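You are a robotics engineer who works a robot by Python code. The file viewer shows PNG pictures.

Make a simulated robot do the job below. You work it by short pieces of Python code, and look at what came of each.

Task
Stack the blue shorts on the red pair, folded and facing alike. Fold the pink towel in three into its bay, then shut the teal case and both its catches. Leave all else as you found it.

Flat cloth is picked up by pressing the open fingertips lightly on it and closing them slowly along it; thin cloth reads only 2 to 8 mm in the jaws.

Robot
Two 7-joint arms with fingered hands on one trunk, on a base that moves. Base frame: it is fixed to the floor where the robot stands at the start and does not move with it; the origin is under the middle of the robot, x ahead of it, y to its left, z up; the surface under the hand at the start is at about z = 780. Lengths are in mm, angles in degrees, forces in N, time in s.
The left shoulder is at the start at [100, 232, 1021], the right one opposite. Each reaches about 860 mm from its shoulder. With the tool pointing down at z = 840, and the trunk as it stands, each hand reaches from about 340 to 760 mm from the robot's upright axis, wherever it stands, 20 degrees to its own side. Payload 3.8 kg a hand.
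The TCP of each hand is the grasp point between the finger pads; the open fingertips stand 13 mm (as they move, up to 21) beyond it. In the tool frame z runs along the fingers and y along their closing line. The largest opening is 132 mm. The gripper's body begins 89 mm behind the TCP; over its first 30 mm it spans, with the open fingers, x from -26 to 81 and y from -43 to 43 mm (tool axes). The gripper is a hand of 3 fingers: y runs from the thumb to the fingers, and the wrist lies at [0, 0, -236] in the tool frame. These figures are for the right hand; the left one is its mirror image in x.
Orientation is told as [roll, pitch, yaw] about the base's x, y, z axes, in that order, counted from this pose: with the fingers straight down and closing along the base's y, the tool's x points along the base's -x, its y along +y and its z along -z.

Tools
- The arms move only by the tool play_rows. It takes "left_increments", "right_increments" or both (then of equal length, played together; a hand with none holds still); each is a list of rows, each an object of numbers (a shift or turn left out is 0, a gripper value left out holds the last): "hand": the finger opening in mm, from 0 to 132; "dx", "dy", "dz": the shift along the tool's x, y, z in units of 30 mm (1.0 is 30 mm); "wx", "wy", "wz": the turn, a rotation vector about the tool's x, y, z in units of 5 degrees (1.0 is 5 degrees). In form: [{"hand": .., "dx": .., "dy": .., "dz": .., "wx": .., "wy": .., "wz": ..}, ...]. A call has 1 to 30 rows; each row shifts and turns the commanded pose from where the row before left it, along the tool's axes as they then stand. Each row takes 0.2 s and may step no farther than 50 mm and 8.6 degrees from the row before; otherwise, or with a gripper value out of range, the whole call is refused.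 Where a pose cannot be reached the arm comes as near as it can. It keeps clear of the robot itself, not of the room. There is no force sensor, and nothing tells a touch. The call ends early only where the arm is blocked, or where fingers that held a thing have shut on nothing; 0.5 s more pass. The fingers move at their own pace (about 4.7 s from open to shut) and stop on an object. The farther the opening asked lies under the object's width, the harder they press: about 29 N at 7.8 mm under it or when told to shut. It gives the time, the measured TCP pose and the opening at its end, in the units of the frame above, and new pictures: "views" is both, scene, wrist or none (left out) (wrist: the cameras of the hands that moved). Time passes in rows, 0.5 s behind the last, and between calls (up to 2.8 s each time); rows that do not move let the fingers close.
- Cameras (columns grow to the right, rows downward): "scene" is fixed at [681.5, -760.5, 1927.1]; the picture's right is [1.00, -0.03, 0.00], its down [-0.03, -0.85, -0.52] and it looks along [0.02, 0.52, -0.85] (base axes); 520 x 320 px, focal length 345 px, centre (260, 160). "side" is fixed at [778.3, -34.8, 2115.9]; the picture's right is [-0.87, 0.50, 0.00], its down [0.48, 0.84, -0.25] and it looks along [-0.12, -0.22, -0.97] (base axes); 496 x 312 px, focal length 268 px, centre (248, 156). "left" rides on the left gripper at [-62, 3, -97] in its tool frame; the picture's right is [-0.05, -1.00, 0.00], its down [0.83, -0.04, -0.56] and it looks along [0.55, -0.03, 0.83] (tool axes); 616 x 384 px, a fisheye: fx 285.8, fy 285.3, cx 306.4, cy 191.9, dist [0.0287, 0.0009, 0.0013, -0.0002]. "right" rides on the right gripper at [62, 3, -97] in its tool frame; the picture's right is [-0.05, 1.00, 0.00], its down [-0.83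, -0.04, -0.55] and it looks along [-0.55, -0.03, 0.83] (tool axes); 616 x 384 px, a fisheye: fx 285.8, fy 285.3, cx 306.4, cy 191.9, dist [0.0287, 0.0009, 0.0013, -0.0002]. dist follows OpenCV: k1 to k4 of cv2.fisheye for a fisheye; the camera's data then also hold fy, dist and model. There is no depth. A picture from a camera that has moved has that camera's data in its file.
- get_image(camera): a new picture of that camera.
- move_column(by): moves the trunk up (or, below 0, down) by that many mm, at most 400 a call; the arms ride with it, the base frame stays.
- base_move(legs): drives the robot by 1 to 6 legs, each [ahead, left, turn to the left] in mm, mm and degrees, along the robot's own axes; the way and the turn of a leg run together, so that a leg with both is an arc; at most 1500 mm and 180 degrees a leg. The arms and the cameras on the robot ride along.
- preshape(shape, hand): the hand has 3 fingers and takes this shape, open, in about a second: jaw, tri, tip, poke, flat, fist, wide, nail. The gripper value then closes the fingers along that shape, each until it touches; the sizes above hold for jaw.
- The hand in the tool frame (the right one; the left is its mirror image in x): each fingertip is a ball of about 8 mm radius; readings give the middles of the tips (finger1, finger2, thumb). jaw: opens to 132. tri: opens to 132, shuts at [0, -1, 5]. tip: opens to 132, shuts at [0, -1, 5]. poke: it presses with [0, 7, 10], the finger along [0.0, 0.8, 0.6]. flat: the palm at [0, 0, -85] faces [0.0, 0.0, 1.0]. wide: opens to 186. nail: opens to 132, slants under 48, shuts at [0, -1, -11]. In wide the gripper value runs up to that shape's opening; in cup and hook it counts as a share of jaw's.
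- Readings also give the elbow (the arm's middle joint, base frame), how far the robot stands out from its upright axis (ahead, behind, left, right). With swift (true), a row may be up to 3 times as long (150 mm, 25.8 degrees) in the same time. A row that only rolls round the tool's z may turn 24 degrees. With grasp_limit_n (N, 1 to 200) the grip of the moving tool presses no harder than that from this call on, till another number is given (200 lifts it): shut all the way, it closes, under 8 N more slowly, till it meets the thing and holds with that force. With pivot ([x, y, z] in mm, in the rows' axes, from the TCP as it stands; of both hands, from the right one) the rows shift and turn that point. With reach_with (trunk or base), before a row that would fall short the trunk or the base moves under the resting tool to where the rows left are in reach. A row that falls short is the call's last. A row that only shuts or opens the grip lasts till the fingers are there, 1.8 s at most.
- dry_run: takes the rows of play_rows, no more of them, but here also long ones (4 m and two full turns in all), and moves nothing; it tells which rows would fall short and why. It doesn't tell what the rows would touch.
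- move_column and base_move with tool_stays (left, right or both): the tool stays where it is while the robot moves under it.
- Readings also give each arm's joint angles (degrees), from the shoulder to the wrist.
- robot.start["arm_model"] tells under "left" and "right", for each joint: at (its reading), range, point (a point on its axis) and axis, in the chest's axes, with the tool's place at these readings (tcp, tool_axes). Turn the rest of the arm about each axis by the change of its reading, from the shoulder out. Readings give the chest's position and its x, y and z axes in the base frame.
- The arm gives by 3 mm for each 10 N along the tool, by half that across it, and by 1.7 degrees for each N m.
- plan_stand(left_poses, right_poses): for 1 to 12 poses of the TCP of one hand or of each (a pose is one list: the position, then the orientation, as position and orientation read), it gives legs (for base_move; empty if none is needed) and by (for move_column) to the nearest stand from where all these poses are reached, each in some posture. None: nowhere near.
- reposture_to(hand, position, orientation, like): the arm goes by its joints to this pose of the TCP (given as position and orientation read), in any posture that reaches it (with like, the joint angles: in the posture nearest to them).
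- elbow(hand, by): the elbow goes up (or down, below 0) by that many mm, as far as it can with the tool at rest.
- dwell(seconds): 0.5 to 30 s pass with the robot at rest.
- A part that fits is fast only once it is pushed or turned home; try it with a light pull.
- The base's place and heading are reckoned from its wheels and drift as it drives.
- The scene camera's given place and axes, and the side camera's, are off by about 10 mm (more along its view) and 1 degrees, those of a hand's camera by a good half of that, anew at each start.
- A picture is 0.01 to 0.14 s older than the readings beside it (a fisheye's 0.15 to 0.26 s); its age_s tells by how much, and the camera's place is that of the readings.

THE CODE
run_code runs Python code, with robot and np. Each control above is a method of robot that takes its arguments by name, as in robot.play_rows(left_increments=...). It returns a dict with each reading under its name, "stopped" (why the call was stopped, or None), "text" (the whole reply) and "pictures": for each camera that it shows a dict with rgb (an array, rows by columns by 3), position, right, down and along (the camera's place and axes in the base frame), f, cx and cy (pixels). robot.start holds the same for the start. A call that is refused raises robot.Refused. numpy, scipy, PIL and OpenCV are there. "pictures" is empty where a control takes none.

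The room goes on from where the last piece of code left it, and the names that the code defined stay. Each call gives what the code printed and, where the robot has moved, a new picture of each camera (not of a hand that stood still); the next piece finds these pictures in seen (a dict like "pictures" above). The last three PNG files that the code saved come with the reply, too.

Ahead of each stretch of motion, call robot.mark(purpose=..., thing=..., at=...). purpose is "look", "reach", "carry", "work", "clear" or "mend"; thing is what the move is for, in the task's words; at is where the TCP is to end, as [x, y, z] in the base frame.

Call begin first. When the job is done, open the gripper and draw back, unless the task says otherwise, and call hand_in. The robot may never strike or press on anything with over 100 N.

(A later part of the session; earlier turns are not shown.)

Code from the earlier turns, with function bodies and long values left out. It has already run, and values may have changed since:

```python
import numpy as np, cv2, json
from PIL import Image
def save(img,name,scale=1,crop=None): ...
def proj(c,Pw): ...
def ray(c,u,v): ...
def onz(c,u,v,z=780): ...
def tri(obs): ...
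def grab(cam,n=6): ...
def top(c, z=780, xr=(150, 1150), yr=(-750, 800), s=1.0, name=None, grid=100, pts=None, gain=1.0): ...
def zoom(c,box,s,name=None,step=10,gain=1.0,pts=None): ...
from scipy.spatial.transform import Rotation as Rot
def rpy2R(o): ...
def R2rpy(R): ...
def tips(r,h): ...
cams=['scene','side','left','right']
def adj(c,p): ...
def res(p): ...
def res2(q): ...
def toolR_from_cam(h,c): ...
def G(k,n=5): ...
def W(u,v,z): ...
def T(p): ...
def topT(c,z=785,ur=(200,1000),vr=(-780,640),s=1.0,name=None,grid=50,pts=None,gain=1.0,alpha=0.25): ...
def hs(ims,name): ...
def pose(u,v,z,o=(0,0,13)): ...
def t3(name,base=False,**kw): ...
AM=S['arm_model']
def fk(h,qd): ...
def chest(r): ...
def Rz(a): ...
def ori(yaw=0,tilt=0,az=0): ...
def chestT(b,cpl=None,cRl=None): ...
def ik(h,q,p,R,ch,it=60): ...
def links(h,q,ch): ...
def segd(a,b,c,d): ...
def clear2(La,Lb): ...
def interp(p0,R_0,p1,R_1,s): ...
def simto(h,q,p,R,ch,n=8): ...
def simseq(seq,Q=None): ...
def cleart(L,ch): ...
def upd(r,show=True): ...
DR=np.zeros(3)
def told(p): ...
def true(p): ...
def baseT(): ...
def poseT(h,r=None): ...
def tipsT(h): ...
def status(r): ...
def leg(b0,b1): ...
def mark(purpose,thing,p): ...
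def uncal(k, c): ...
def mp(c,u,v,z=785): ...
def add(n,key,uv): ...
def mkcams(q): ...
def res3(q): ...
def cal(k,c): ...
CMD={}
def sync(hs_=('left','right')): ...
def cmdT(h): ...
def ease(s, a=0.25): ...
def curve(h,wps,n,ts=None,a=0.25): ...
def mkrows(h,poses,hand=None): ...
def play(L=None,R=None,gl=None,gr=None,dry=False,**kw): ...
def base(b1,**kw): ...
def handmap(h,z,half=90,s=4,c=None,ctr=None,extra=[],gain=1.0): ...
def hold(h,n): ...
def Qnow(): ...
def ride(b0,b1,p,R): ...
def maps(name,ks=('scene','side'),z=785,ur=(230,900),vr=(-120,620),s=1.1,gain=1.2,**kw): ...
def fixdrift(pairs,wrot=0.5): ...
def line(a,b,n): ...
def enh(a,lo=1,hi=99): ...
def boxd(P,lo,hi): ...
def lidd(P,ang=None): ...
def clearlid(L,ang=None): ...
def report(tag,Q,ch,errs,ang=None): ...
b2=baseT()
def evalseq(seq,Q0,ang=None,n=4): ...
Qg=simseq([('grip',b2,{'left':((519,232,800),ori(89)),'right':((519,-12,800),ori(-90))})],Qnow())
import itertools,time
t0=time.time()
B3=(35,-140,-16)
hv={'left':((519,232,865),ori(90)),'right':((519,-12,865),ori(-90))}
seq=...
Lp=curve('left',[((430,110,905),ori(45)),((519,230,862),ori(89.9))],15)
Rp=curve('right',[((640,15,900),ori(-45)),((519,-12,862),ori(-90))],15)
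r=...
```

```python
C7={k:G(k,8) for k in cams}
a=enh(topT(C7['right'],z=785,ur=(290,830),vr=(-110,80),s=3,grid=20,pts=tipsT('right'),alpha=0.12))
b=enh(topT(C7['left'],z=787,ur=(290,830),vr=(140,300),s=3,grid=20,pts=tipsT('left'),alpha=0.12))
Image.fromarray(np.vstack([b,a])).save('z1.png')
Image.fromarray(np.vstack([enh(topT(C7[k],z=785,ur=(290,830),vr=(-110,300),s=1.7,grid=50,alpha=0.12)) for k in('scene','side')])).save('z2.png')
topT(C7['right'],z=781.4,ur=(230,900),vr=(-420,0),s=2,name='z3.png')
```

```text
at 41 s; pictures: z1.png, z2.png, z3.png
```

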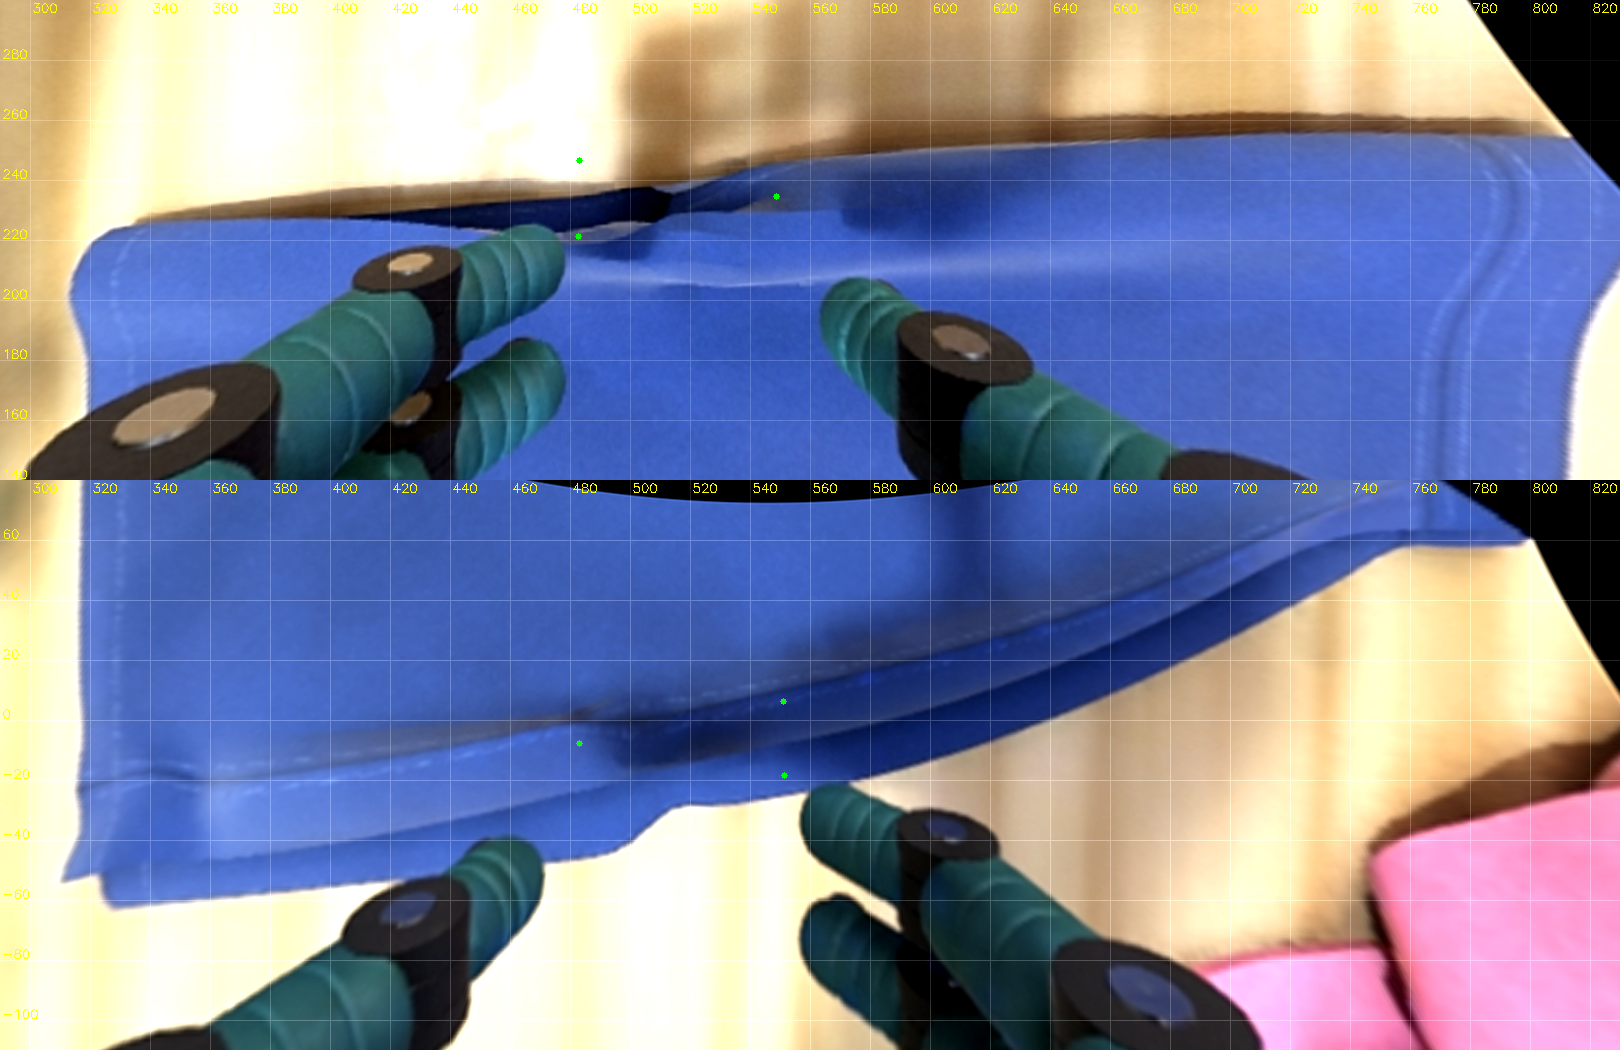

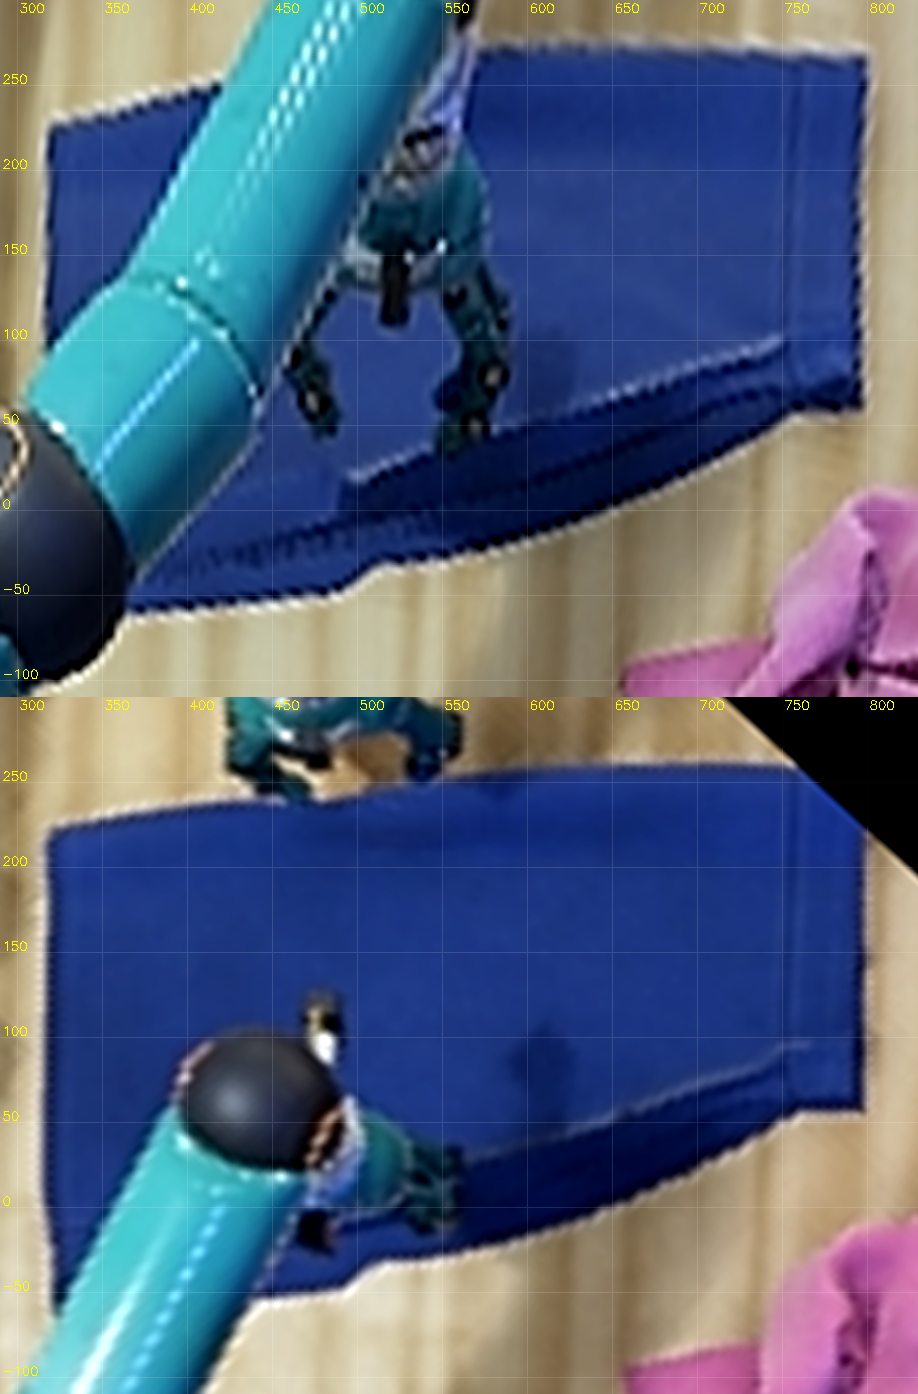

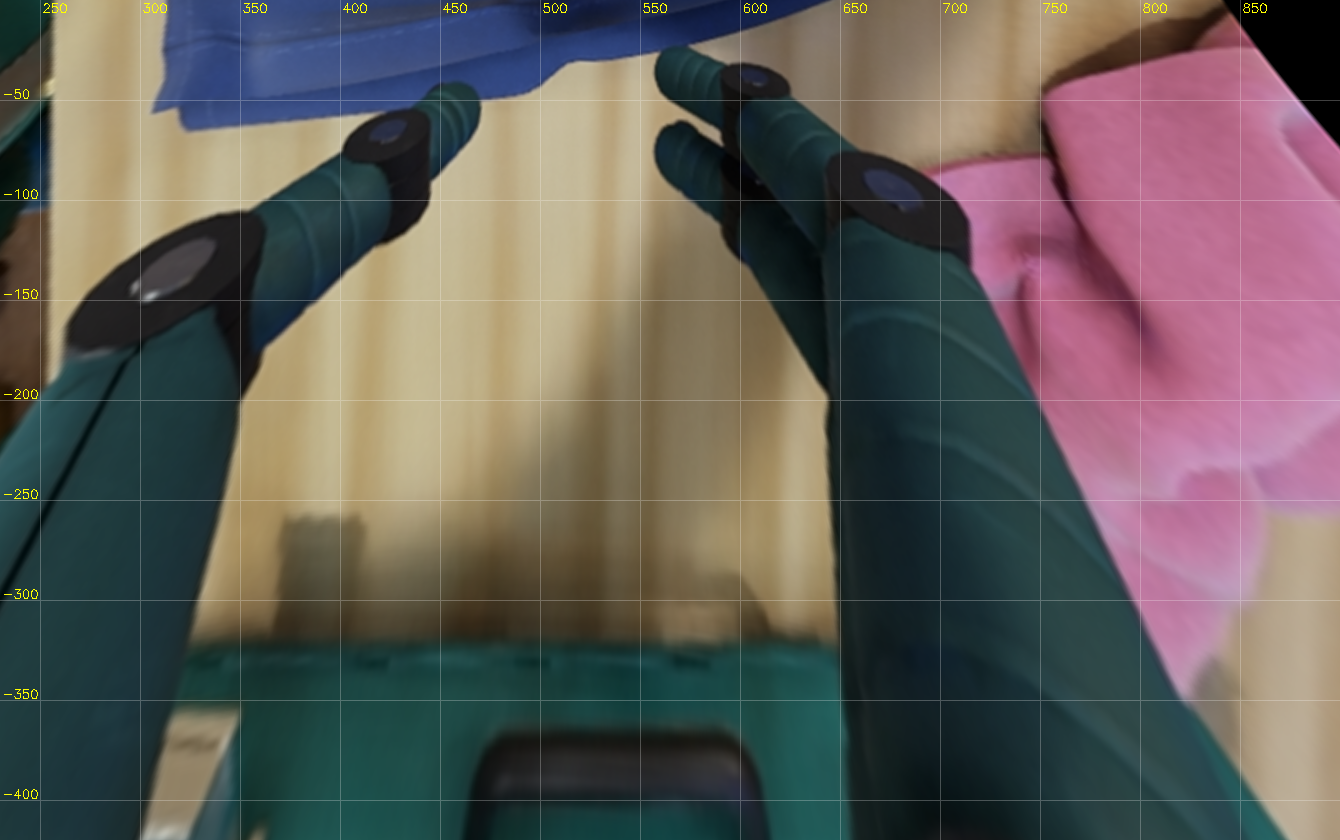

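```python
DR[0]+=3
gL=((519,221,799.5),ori(90)); gR=((519,-4,797.5),ori(-87,5,90))
mark('reach','blue shorts',gR[0])
r=play(curve('left',[((519,221,825),ori(90)),gL],7),curve('right',[((519,-4,822),gR[1]),gR],7),56,56)
```

```text
t 43.1 stopped None base [  35.2 -142.2  -15.6] chest z 1007.7
  left [518.5 220.5 800.2] rpy [ 0.2  0.  90. ] gap 55.0 q [128, 124, -103, 119, -81, 80, 35] elb [ 261.  365. 1083.]
  right [519.1  -4.4 798.1] rpy [  0.    4.9 -87.1] gap 55.2 q [136, -1, -83, 52, 104, -81, 62] elb [ 371. -283. 1050.]
   left meas-cmd [-0.5 -0.5  0.7] tips [[-12.1, 35.3, 5.0], [12.0, 36.0, 4.5], [0.4, -37.0, 3.8]]
   right meas-cmd [ 0.1 -0.4  0.6] tips [[11.7, 35.2, 5.5], [-11.5, 34.9, 4.9], [0.5, -36.7, 3.5]]
at 43 s; pictures: scene, right, left, side
```

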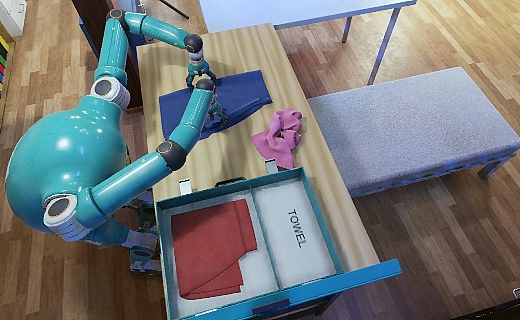

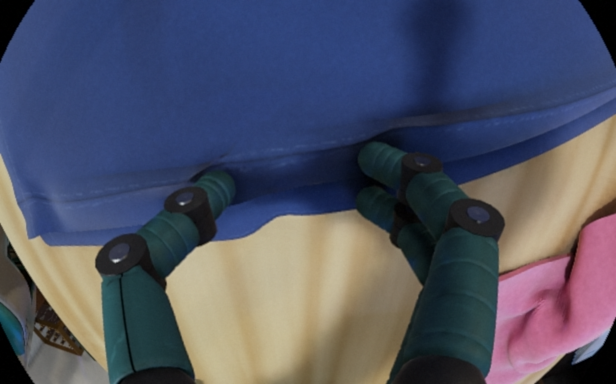

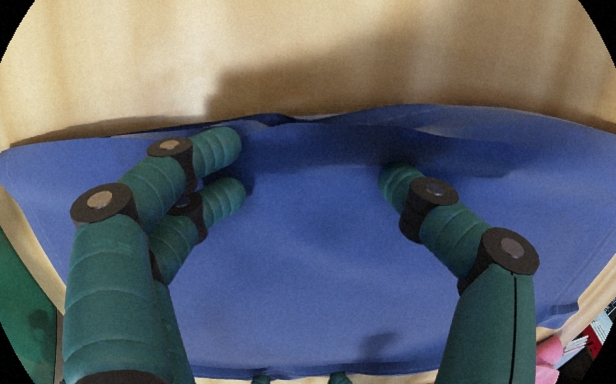

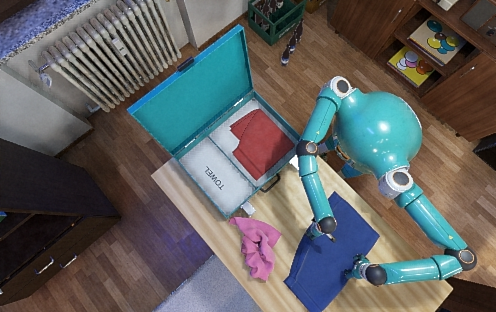

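```python
gL=((519,221,795.5),gL[1]); gR=((519,-4,793.5),gR[1])
r=play(curve('left',[gL],2),curve('right',[gR],2))
```

```text
t 44.0 stopped None base [  35.2 -142.2  -15.6] chest z 1007.8
  left [518.4 220.6 798.6] rpy [ 0.3  0.  90. ] gap 56.5 q [127, 124, -103, 119, -81, 80, 35] elb [ 262.  364. 1083.]
  right [519.   -4.4 795.7] rpy [  0.    5.  -87.1] gap 56.4 q [135, -1, -83, 52, 104, -81, 62] elb [ 371. -283. 1048.]
   left meas-cmd [-0.6 -0.4  3.1] tips [[-12.1, 35.3, 5.0], [12.0, 34.8, 4.8], [0.0, -35.8, 2.3]]
   right meas-cmd [-0.  -0.4  2.2] tips [[12.9, 36.4, 4.8], [-11.5, 34.9, 4.9], [0.7, -37.1, 3.1]]
at 44 s; pictures: scene, side
```

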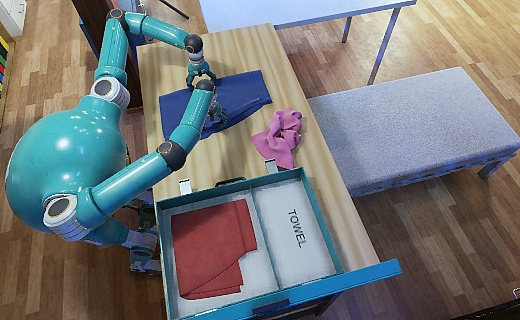

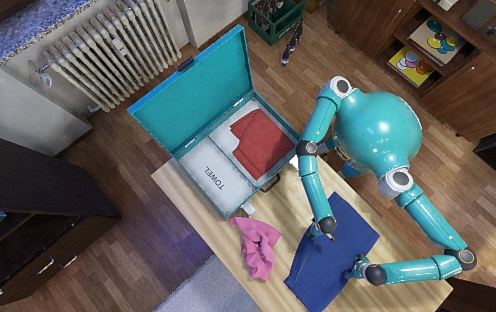

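```python
mark('work','blue shorts',gR[0])
g=[49,42,35,28,21,14,7,0]
r=play(hold('left',8),hold('right',8),g,g)
C8={k:G(k) for k in cams}
hs([enh(zoom(C8['left'],(150,60,470,300),2.8,step=0)),enh(zoom(C8['right'],(140,60,460,300),2.8,step=0))],'z1.png')
Image.fromarray(np.vstack([enh(topT(C8[k],z=785,ur=(290,830),vr=(-110,300),s=1.7,grid=50,alpha=0.12)) for k in('scene','side')])).save('z2.png')
```

```text
t 48.5 stopped None base [  35.2 -142.2  -15.6] chest z 1007.7
  left [518.1 220.7 797.4] rpy [ 0.2  0.  89.9] gap 14.3 q [127, 124, -103, 119, -81, 80, 35] elb [ 262.  364. 1083.]
  right [518.8  -4.2 794.8] rpy [  0.1   4.9 -87.1] gap 6.0 q [135, -1, -83, 52, 104, -81, 63] elb [ 371. -283. 1048.]
   left meas-cmd [-0.9 -0.3  1.9] tips [[-11.9, 10.2, 2.8], [12.5, 10.1, 3.0], [-0.4, -8.8, 0.2]]
   right meas-cmd [-0.2 -0.2  1.3] tips [[11.8, 8.5, 2.5], [-12.0, 0.4, 1.4], [-0.2, -2.8, -0.9]]
at 49 s; pictures: scene, right, left, side, z1.png, z2.png
```

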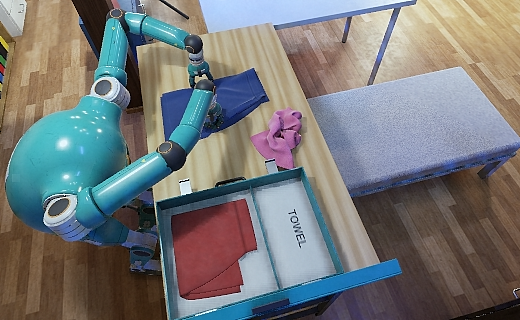

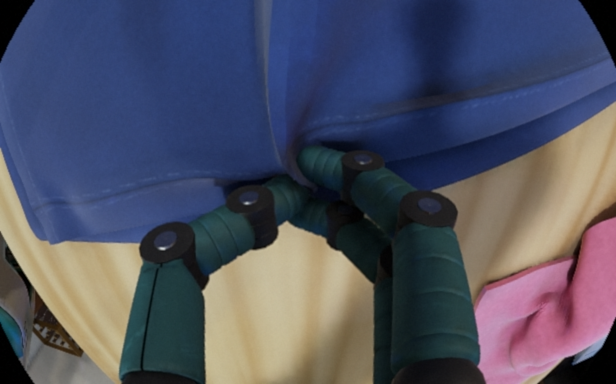

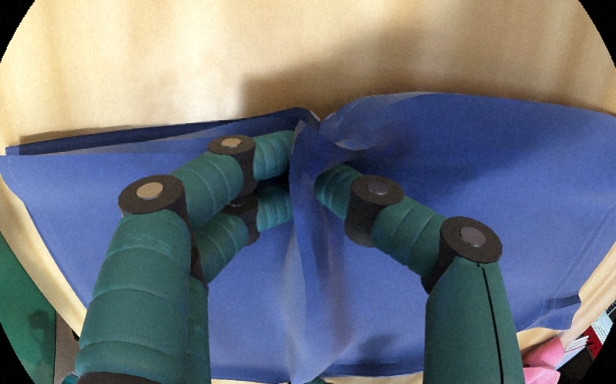

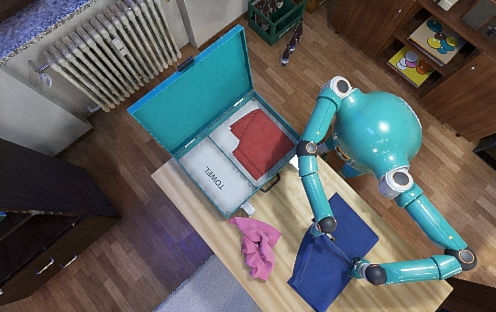

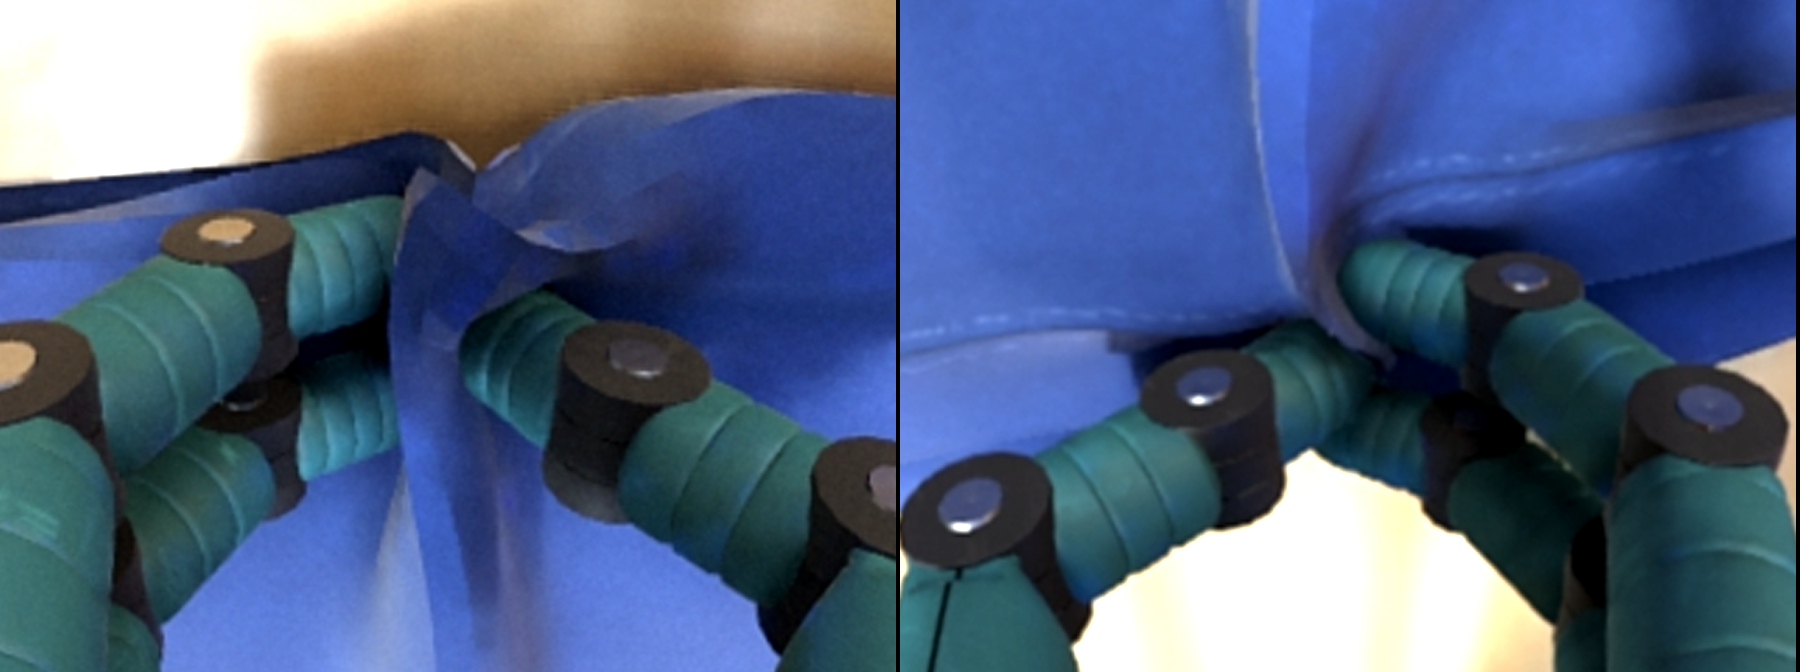

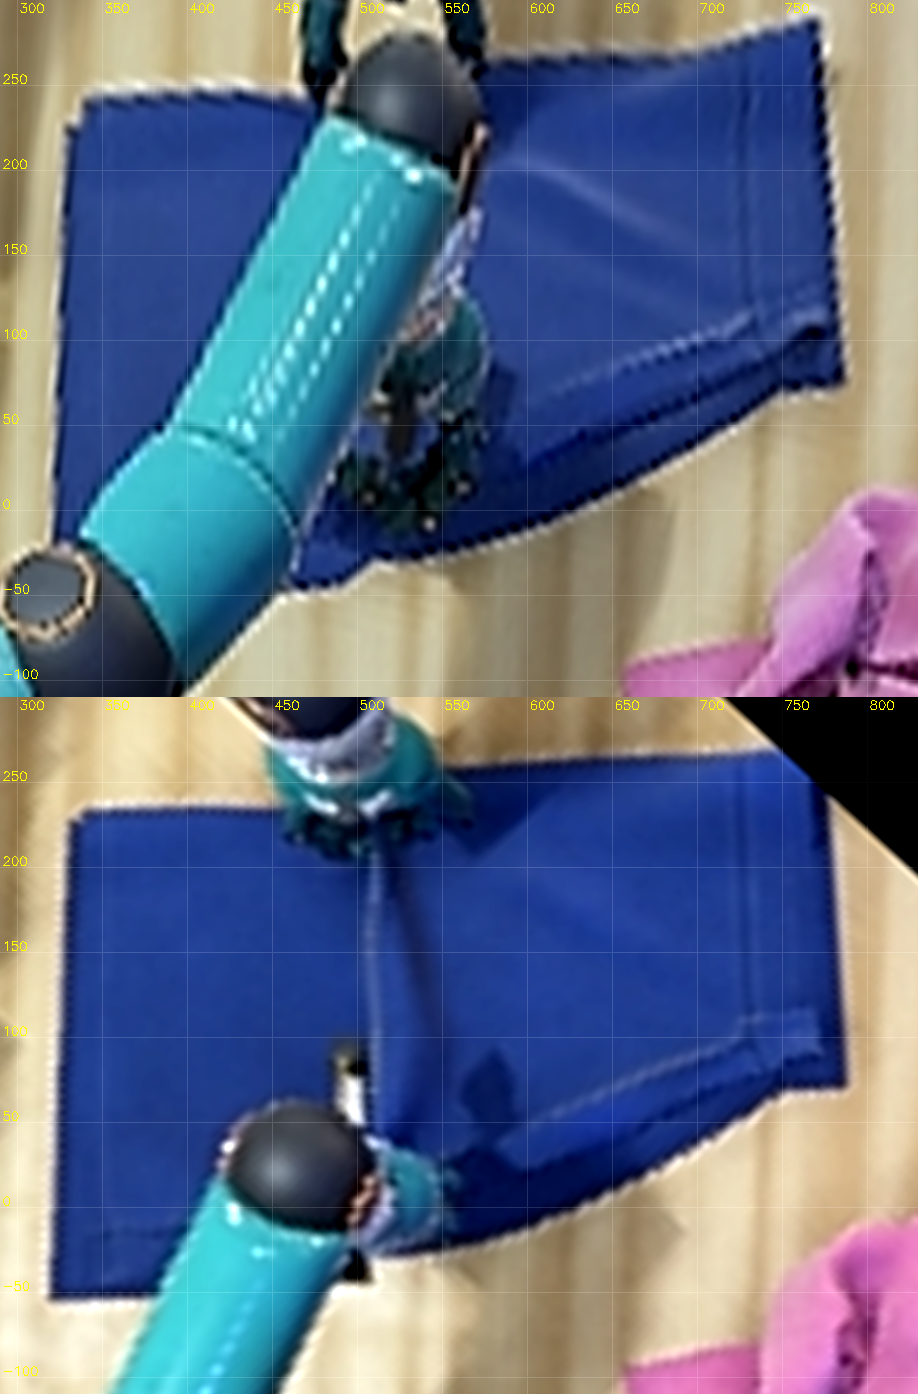

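```python
def rot(R,wx=0,wy=0,wz=0): return R@Rot.from_rotvec(np.radians([wx,wy,wz])).as_matrix()
tp=np.array([[12,35.5,5.2],[-12,35.5,4.9],[0,-36.7,3.6]])
oR=rot(ori(-78,3,102),wx=-1.8); print((tp@oR.T).round(1))
mark('mend','blue shorts',(519,-18,793))
Rp=line(cmdT('right'),((519,-4,803),gR[1]),2)+[((519,-4,805),gR[1])]*3
Rp+=line(Rp[-1],((519,-19,808),oR),4)+line(((519,-19,808),oR),((519,-19,794),oR),3)
r=play(None,Rp,None,56)
c=G('right'); Image.fromarray(enh(topT(c,z=785,ur=(420,620),vr=(-80,60),s=6,grid=20,pts=tipsT('right'),alpha=0.12))).save('z1.png')
```

```text
[[ 32.3  19.3  -3.4]
 [ 37.3  -4.1  -4.4]
 [-35.8  -7.4  -4.7]]
t 51.3 stopped None base [  35.2 -142.2  -15.6] chest z 1008.4
  left [518.1 220.6 797.5] rpy [ 0.2  0.  89.9] gap 14.3 q [130, 124, -106, 119, -82, 80, 35] elb [ 262.  365. 1080.]
  right [519.4 -19.1 795.2] rpy [  1.7   3.1 -77.9] gap 55.5 q [135, 1, -84, 56, 103, -81, 55] elb [ 375. -295. 1054.]
   right meas-cmd [ 0.4 -0.1  1.2] tips [[11.8, 36.4, 5.2], [-12.2, 36.4, 5.9], [0.3, -36.9, 4.1]]
at 51 s; pictures: scene, right, side, z1.png
```

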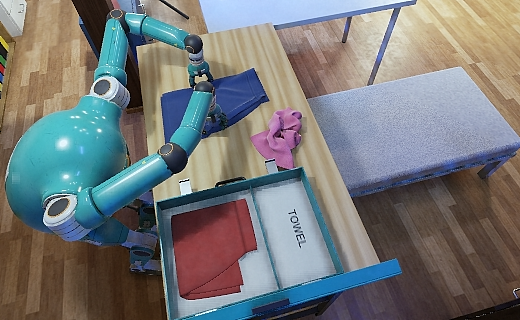

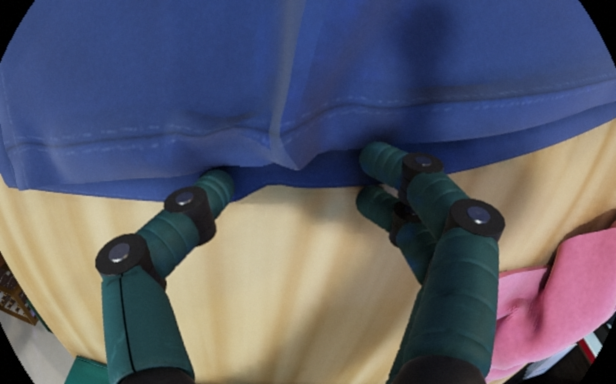

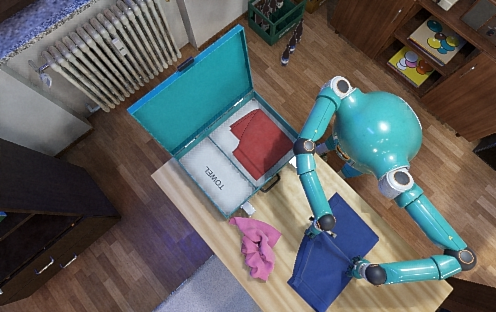

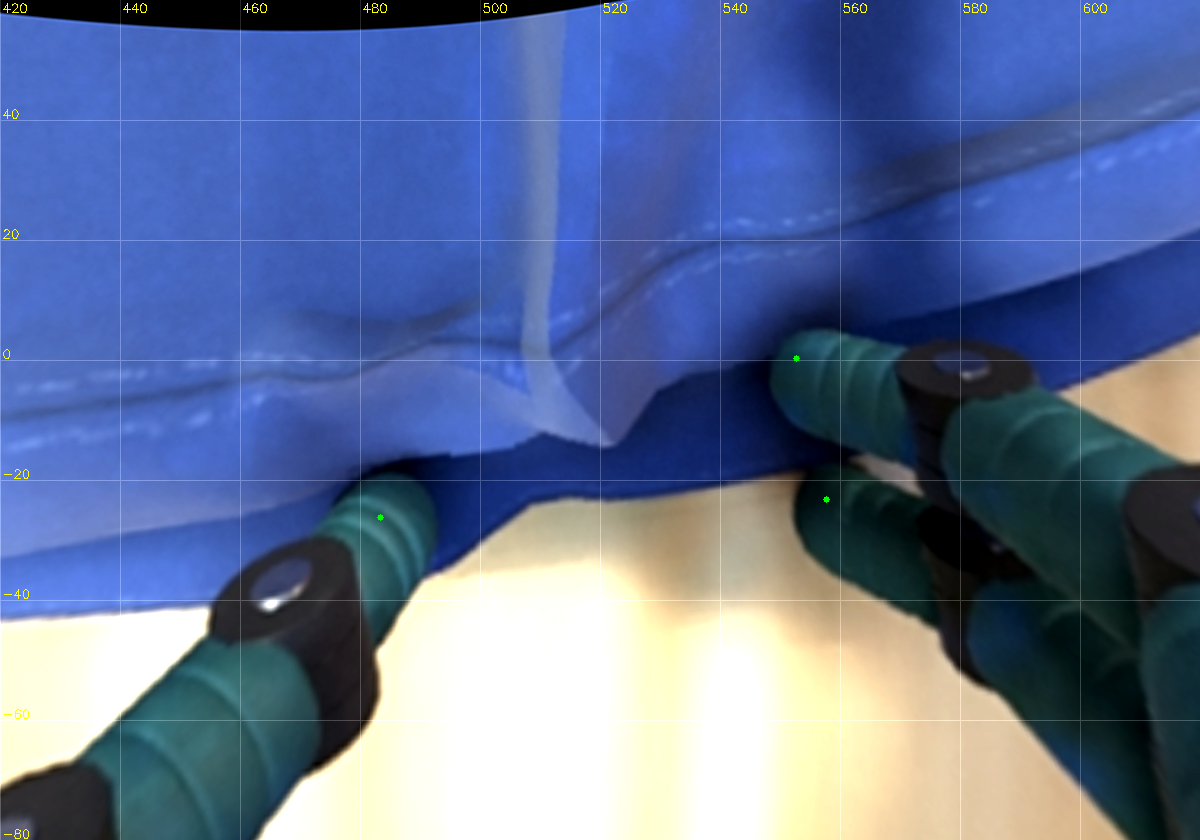

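```python
oR=rot(ori(-78,1.5,102),wx=-2.3)
Rp=[((519,-18,798),oR),((518.5,-15,798),oR),((518.5,-15,792),oR)]+[((518.5,-15,792),oR)]*8
r=play(None,Rp,None,[None]*3+[49,42,35,28,21,14,7,0])
c=G('right'); Image.fromarray(enh(zoom(c,(140,60,460,300),4,step=0))).save('z1.png')
Image.fromarray(np.vstack([enh(topT(G(k),z=785,ur=(290,830),vr=(-110,300),s=1.7,grid=50,alpha=0.12)) for k in('scene','side')])).save('z2.png')
```

```text
t 55.9 stopped None base [  35.2 -142.2  -15.6] chest z 1008.4
  left [518.  220.8 797.5] rpy [ 0.2  0.  89.9] gap 14.3 q [130, 124, -106, 119, -82, 80, 35] elb [ 262.  365. 1080.]
  right [519.3 -14.9 793.6] rpy [  2.6   1.6 -77.9] gap 4.1 q [136, 0, -85, 55, 102, -81, 56] elb [ 372. -288. 1054.]
   right meas-cmd [0.8 0.1 1.6] tips [[11.9, 2.9, 1.1], [-11.6, 2.4, 1.0], [0.0, 0.1, -2.4]]
at 56 s; pictures: scene, right, side, z1.png, z2.png
```

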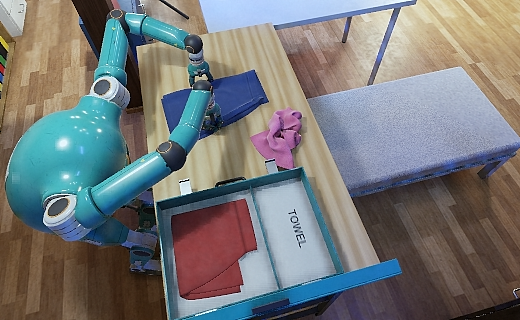

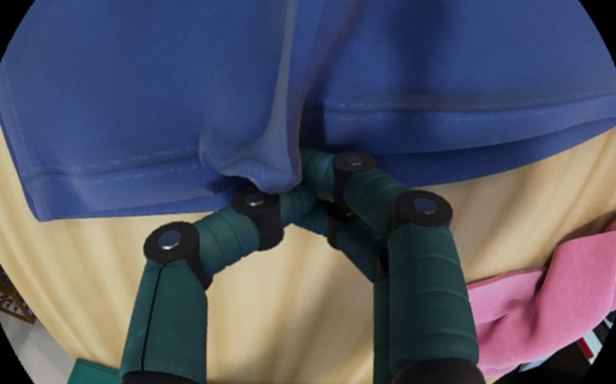

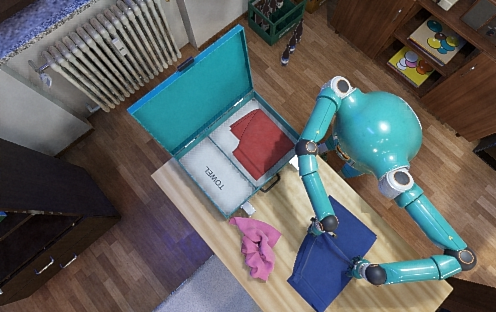

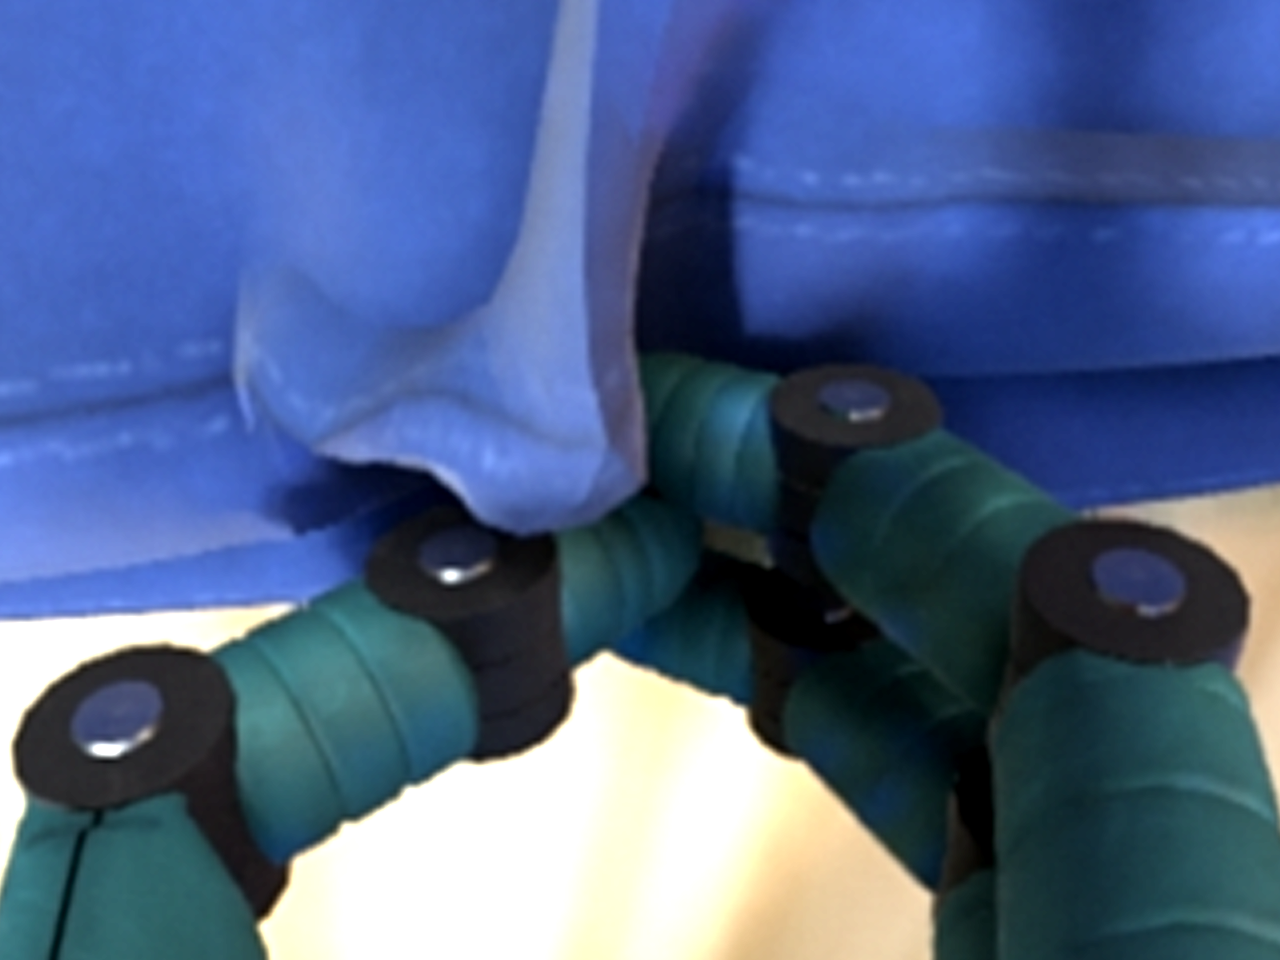

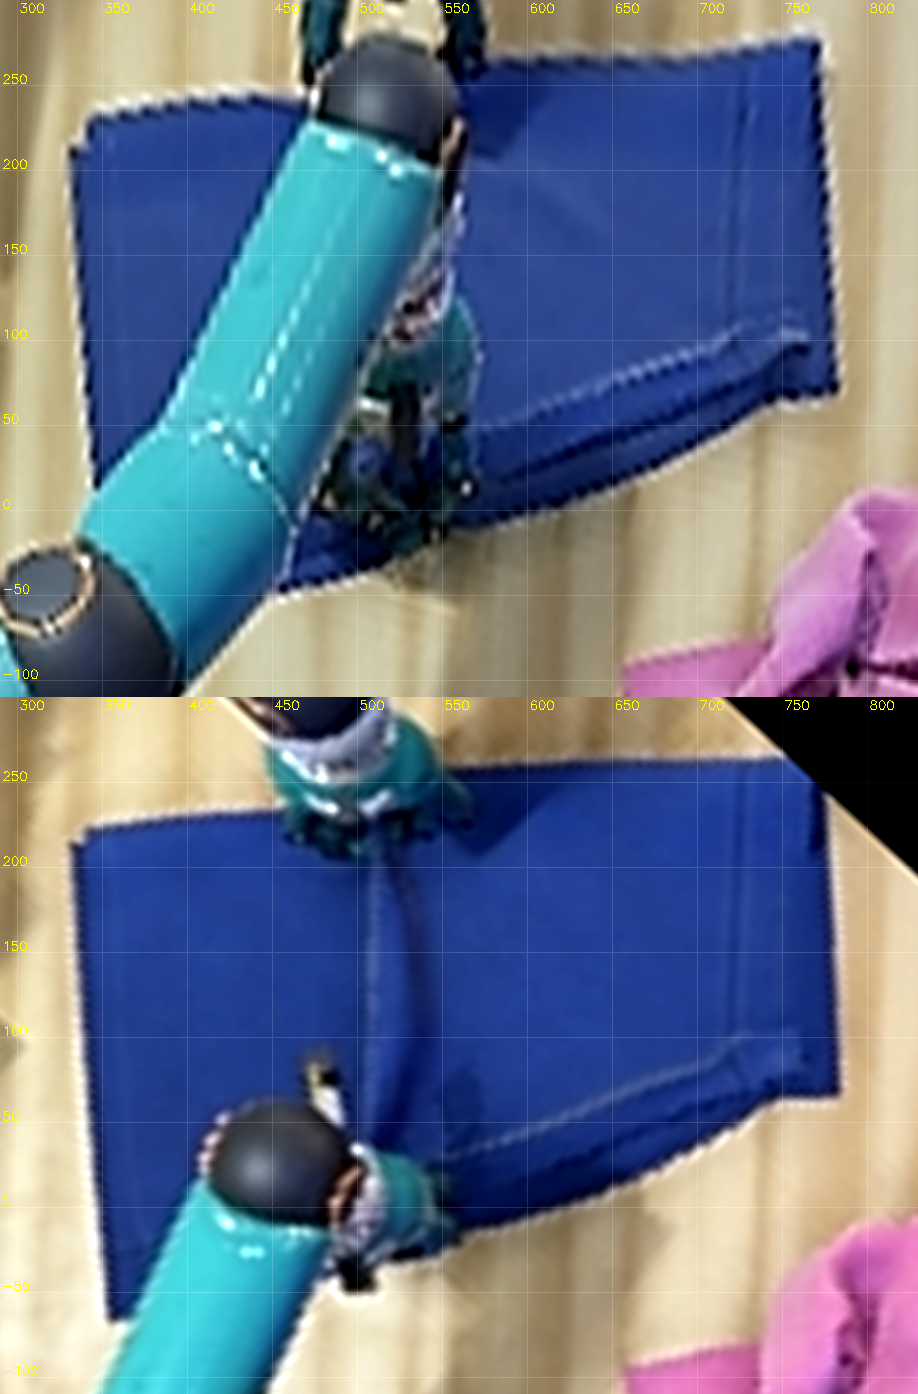

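```python
o2=rot(ori(-58),wx=-3)
mark('mend','blue shorts',(519,0,830))
Rp=[((518.5,-16,799),oR)]+line(((518.5,-16,799),oR),((518.5,-19,808),oR),5)+line(((518.5,-19,808),oR),((519,-2,832),o2),5)
r=play(None,Rp,None,[None,56]+[None]*9)
c=G('right',8); cl=G('left',8)
hs([enh(topT(c,z=785,ur=(440,600),vr=(-70,70),s=5.5,grid=20,pts=tipsT('right'),alpha=0.12)),enh(zoom(c,(200,50,420,250),4,step=0))],'z1.png')
hs([enh(zoom(G('scene',10),(180,95,250,150),12,step=0)),enh(zoom(cl,(200,300,420,384),4,step=0))],'z2.png')
```

```text
t 58.8 stopped None base [  35.2 -142.2  -15.6] chest z 1008.6
  left [518.1 220.7 797.4] rpy [ 0.2  0.  89.9] gap 14.3 q [130, 124, -106, 119, -82, 80, 35] elb [ 262.  365. 1080.]
  right [518.9  -2.5 831.6] rpy [  3.4   0.  -57.9] gap 56.1 q [140, -2, -82, 51, 104, -85, 35] elb [ 363. -271. 1073.]
   right meas-cmd [-0.1 -0.5 -0.4] tips [[12.0, 35.5, 4.7], [-11.4, 35.5, 5.1], [0.1, -37.2, 3.9]]
at 60 s; pictures: scene, right, side, z1.png, z2.png
```

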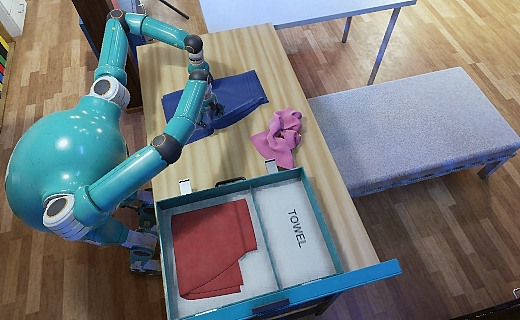

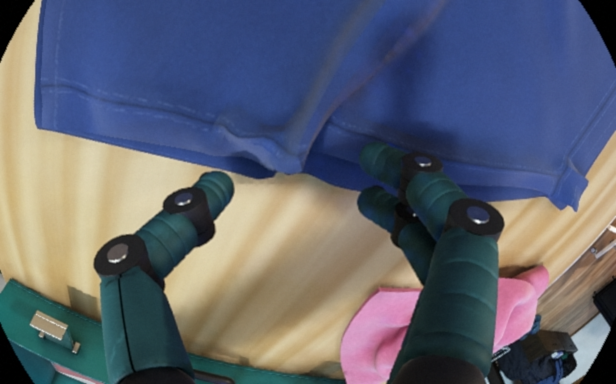

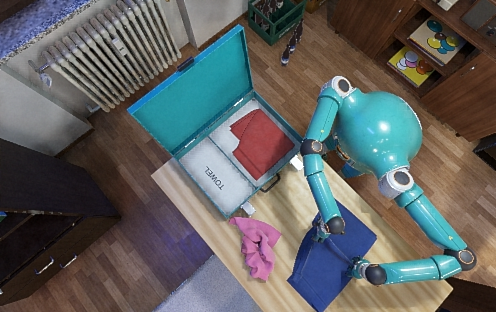

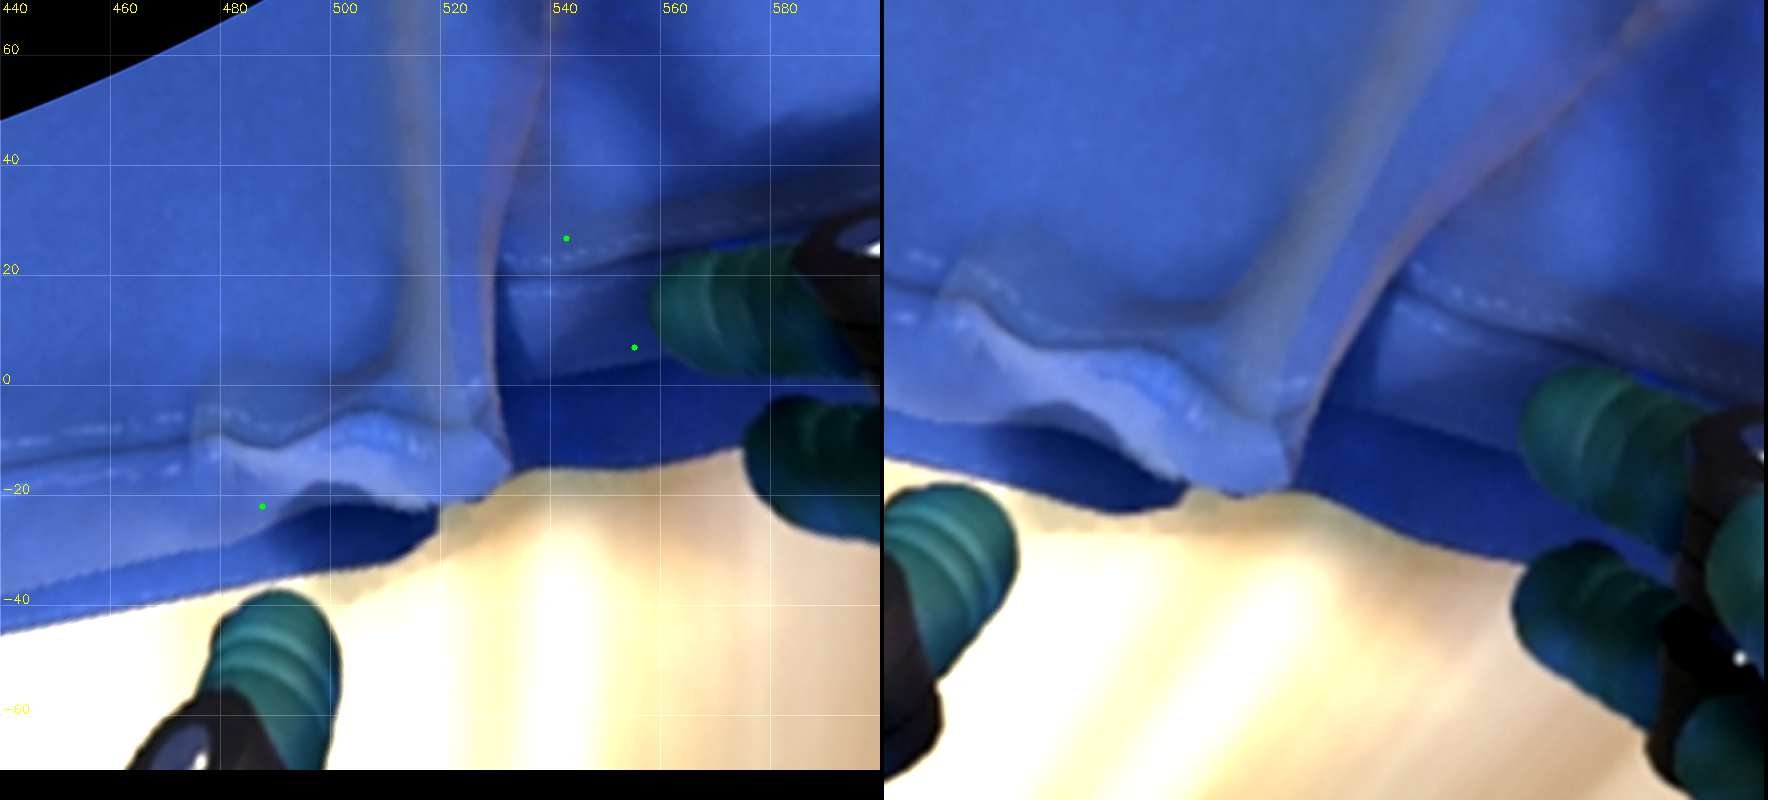

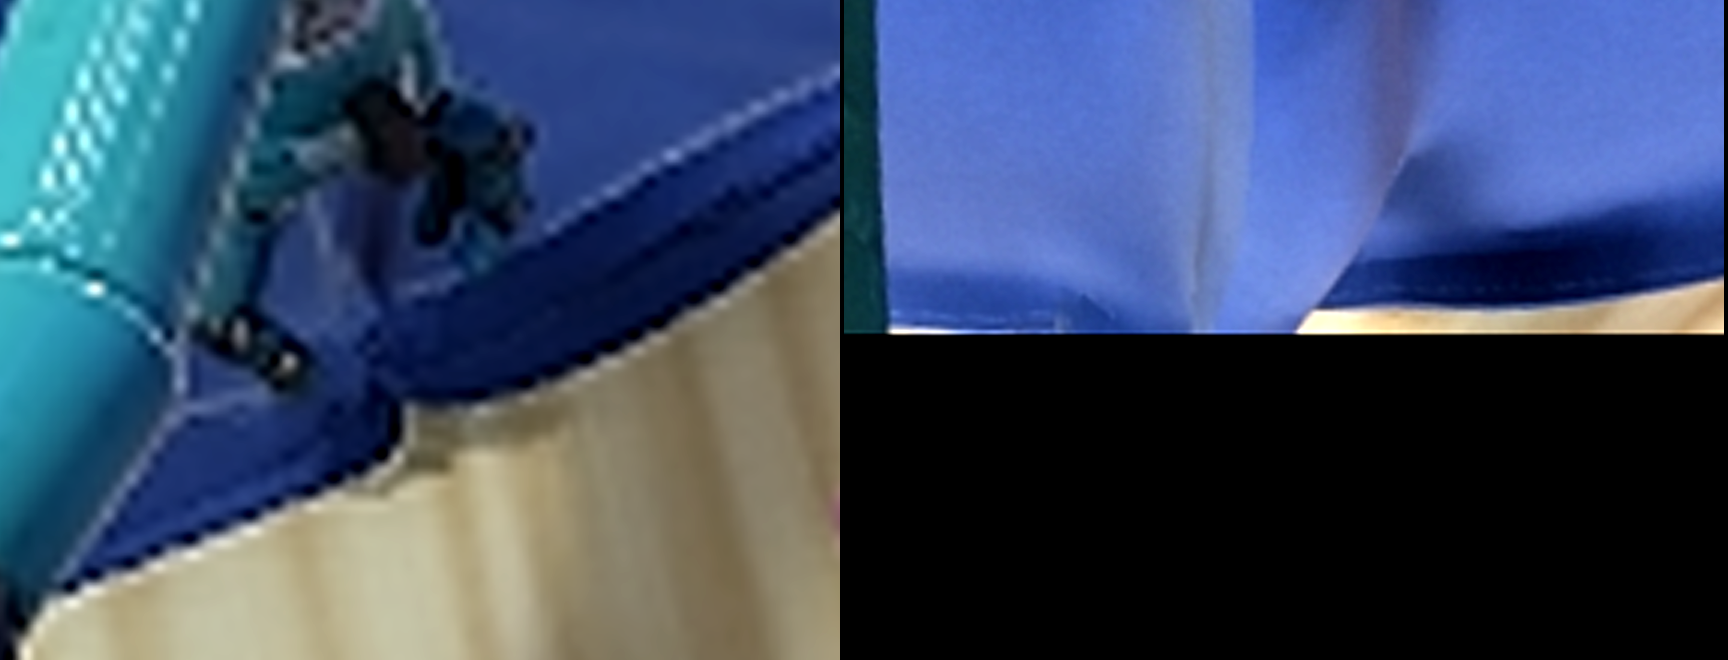

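```python
o3=rot(ori(-40),wx=-3); g3=np.array([522,6,792.])
print((np.array([[12,43,5],[-12,43,5],[0,-44,3.7]])@o3.T+g3).round(1))
mark('mend','blue shorts',g3)
Rp=line(cmdT('right'),(g3+[0,0,25],o3),3)+line((g3+[0,0,25],o3),(g3,o3),4)
r=play(None,Rp,None,70)
c=G('right'); Image.fromarray(enh(zoom(c,(140,60,460,300),4,step=0))).save('z1.png')
```

```text
[[540.6  46.8 789.3]
 [559.   31.4 789.3]
 [493.9 -27.5 786. ]]
t 61.3 stopped None base [  35.2 -142.2  -15.6] chest z 1008.7
  left [518.  220.8 797.5] rpy [ 0.2  0.  89.9] gap 14.3 q [130, 124, -106, 119, -82, 80, 35] elb [ 262.  365. 1080.]
  right [521.6   5.7 794.9] rpy [  3.   -0.2 -39.9] gap 68.8 q [136, -6, -82, 47, 100, -84, 15] elb [ 362. -260. 1044.]
   right meas-cmd [-0.4 -0.3  2.9] tips [[12.2, 42.8, 4.9], [-12.0, 42.5, 5.3], [-0.6, -44.0, 4.6]]
at 61 s; pictures: scene, right, side, z1.png
```

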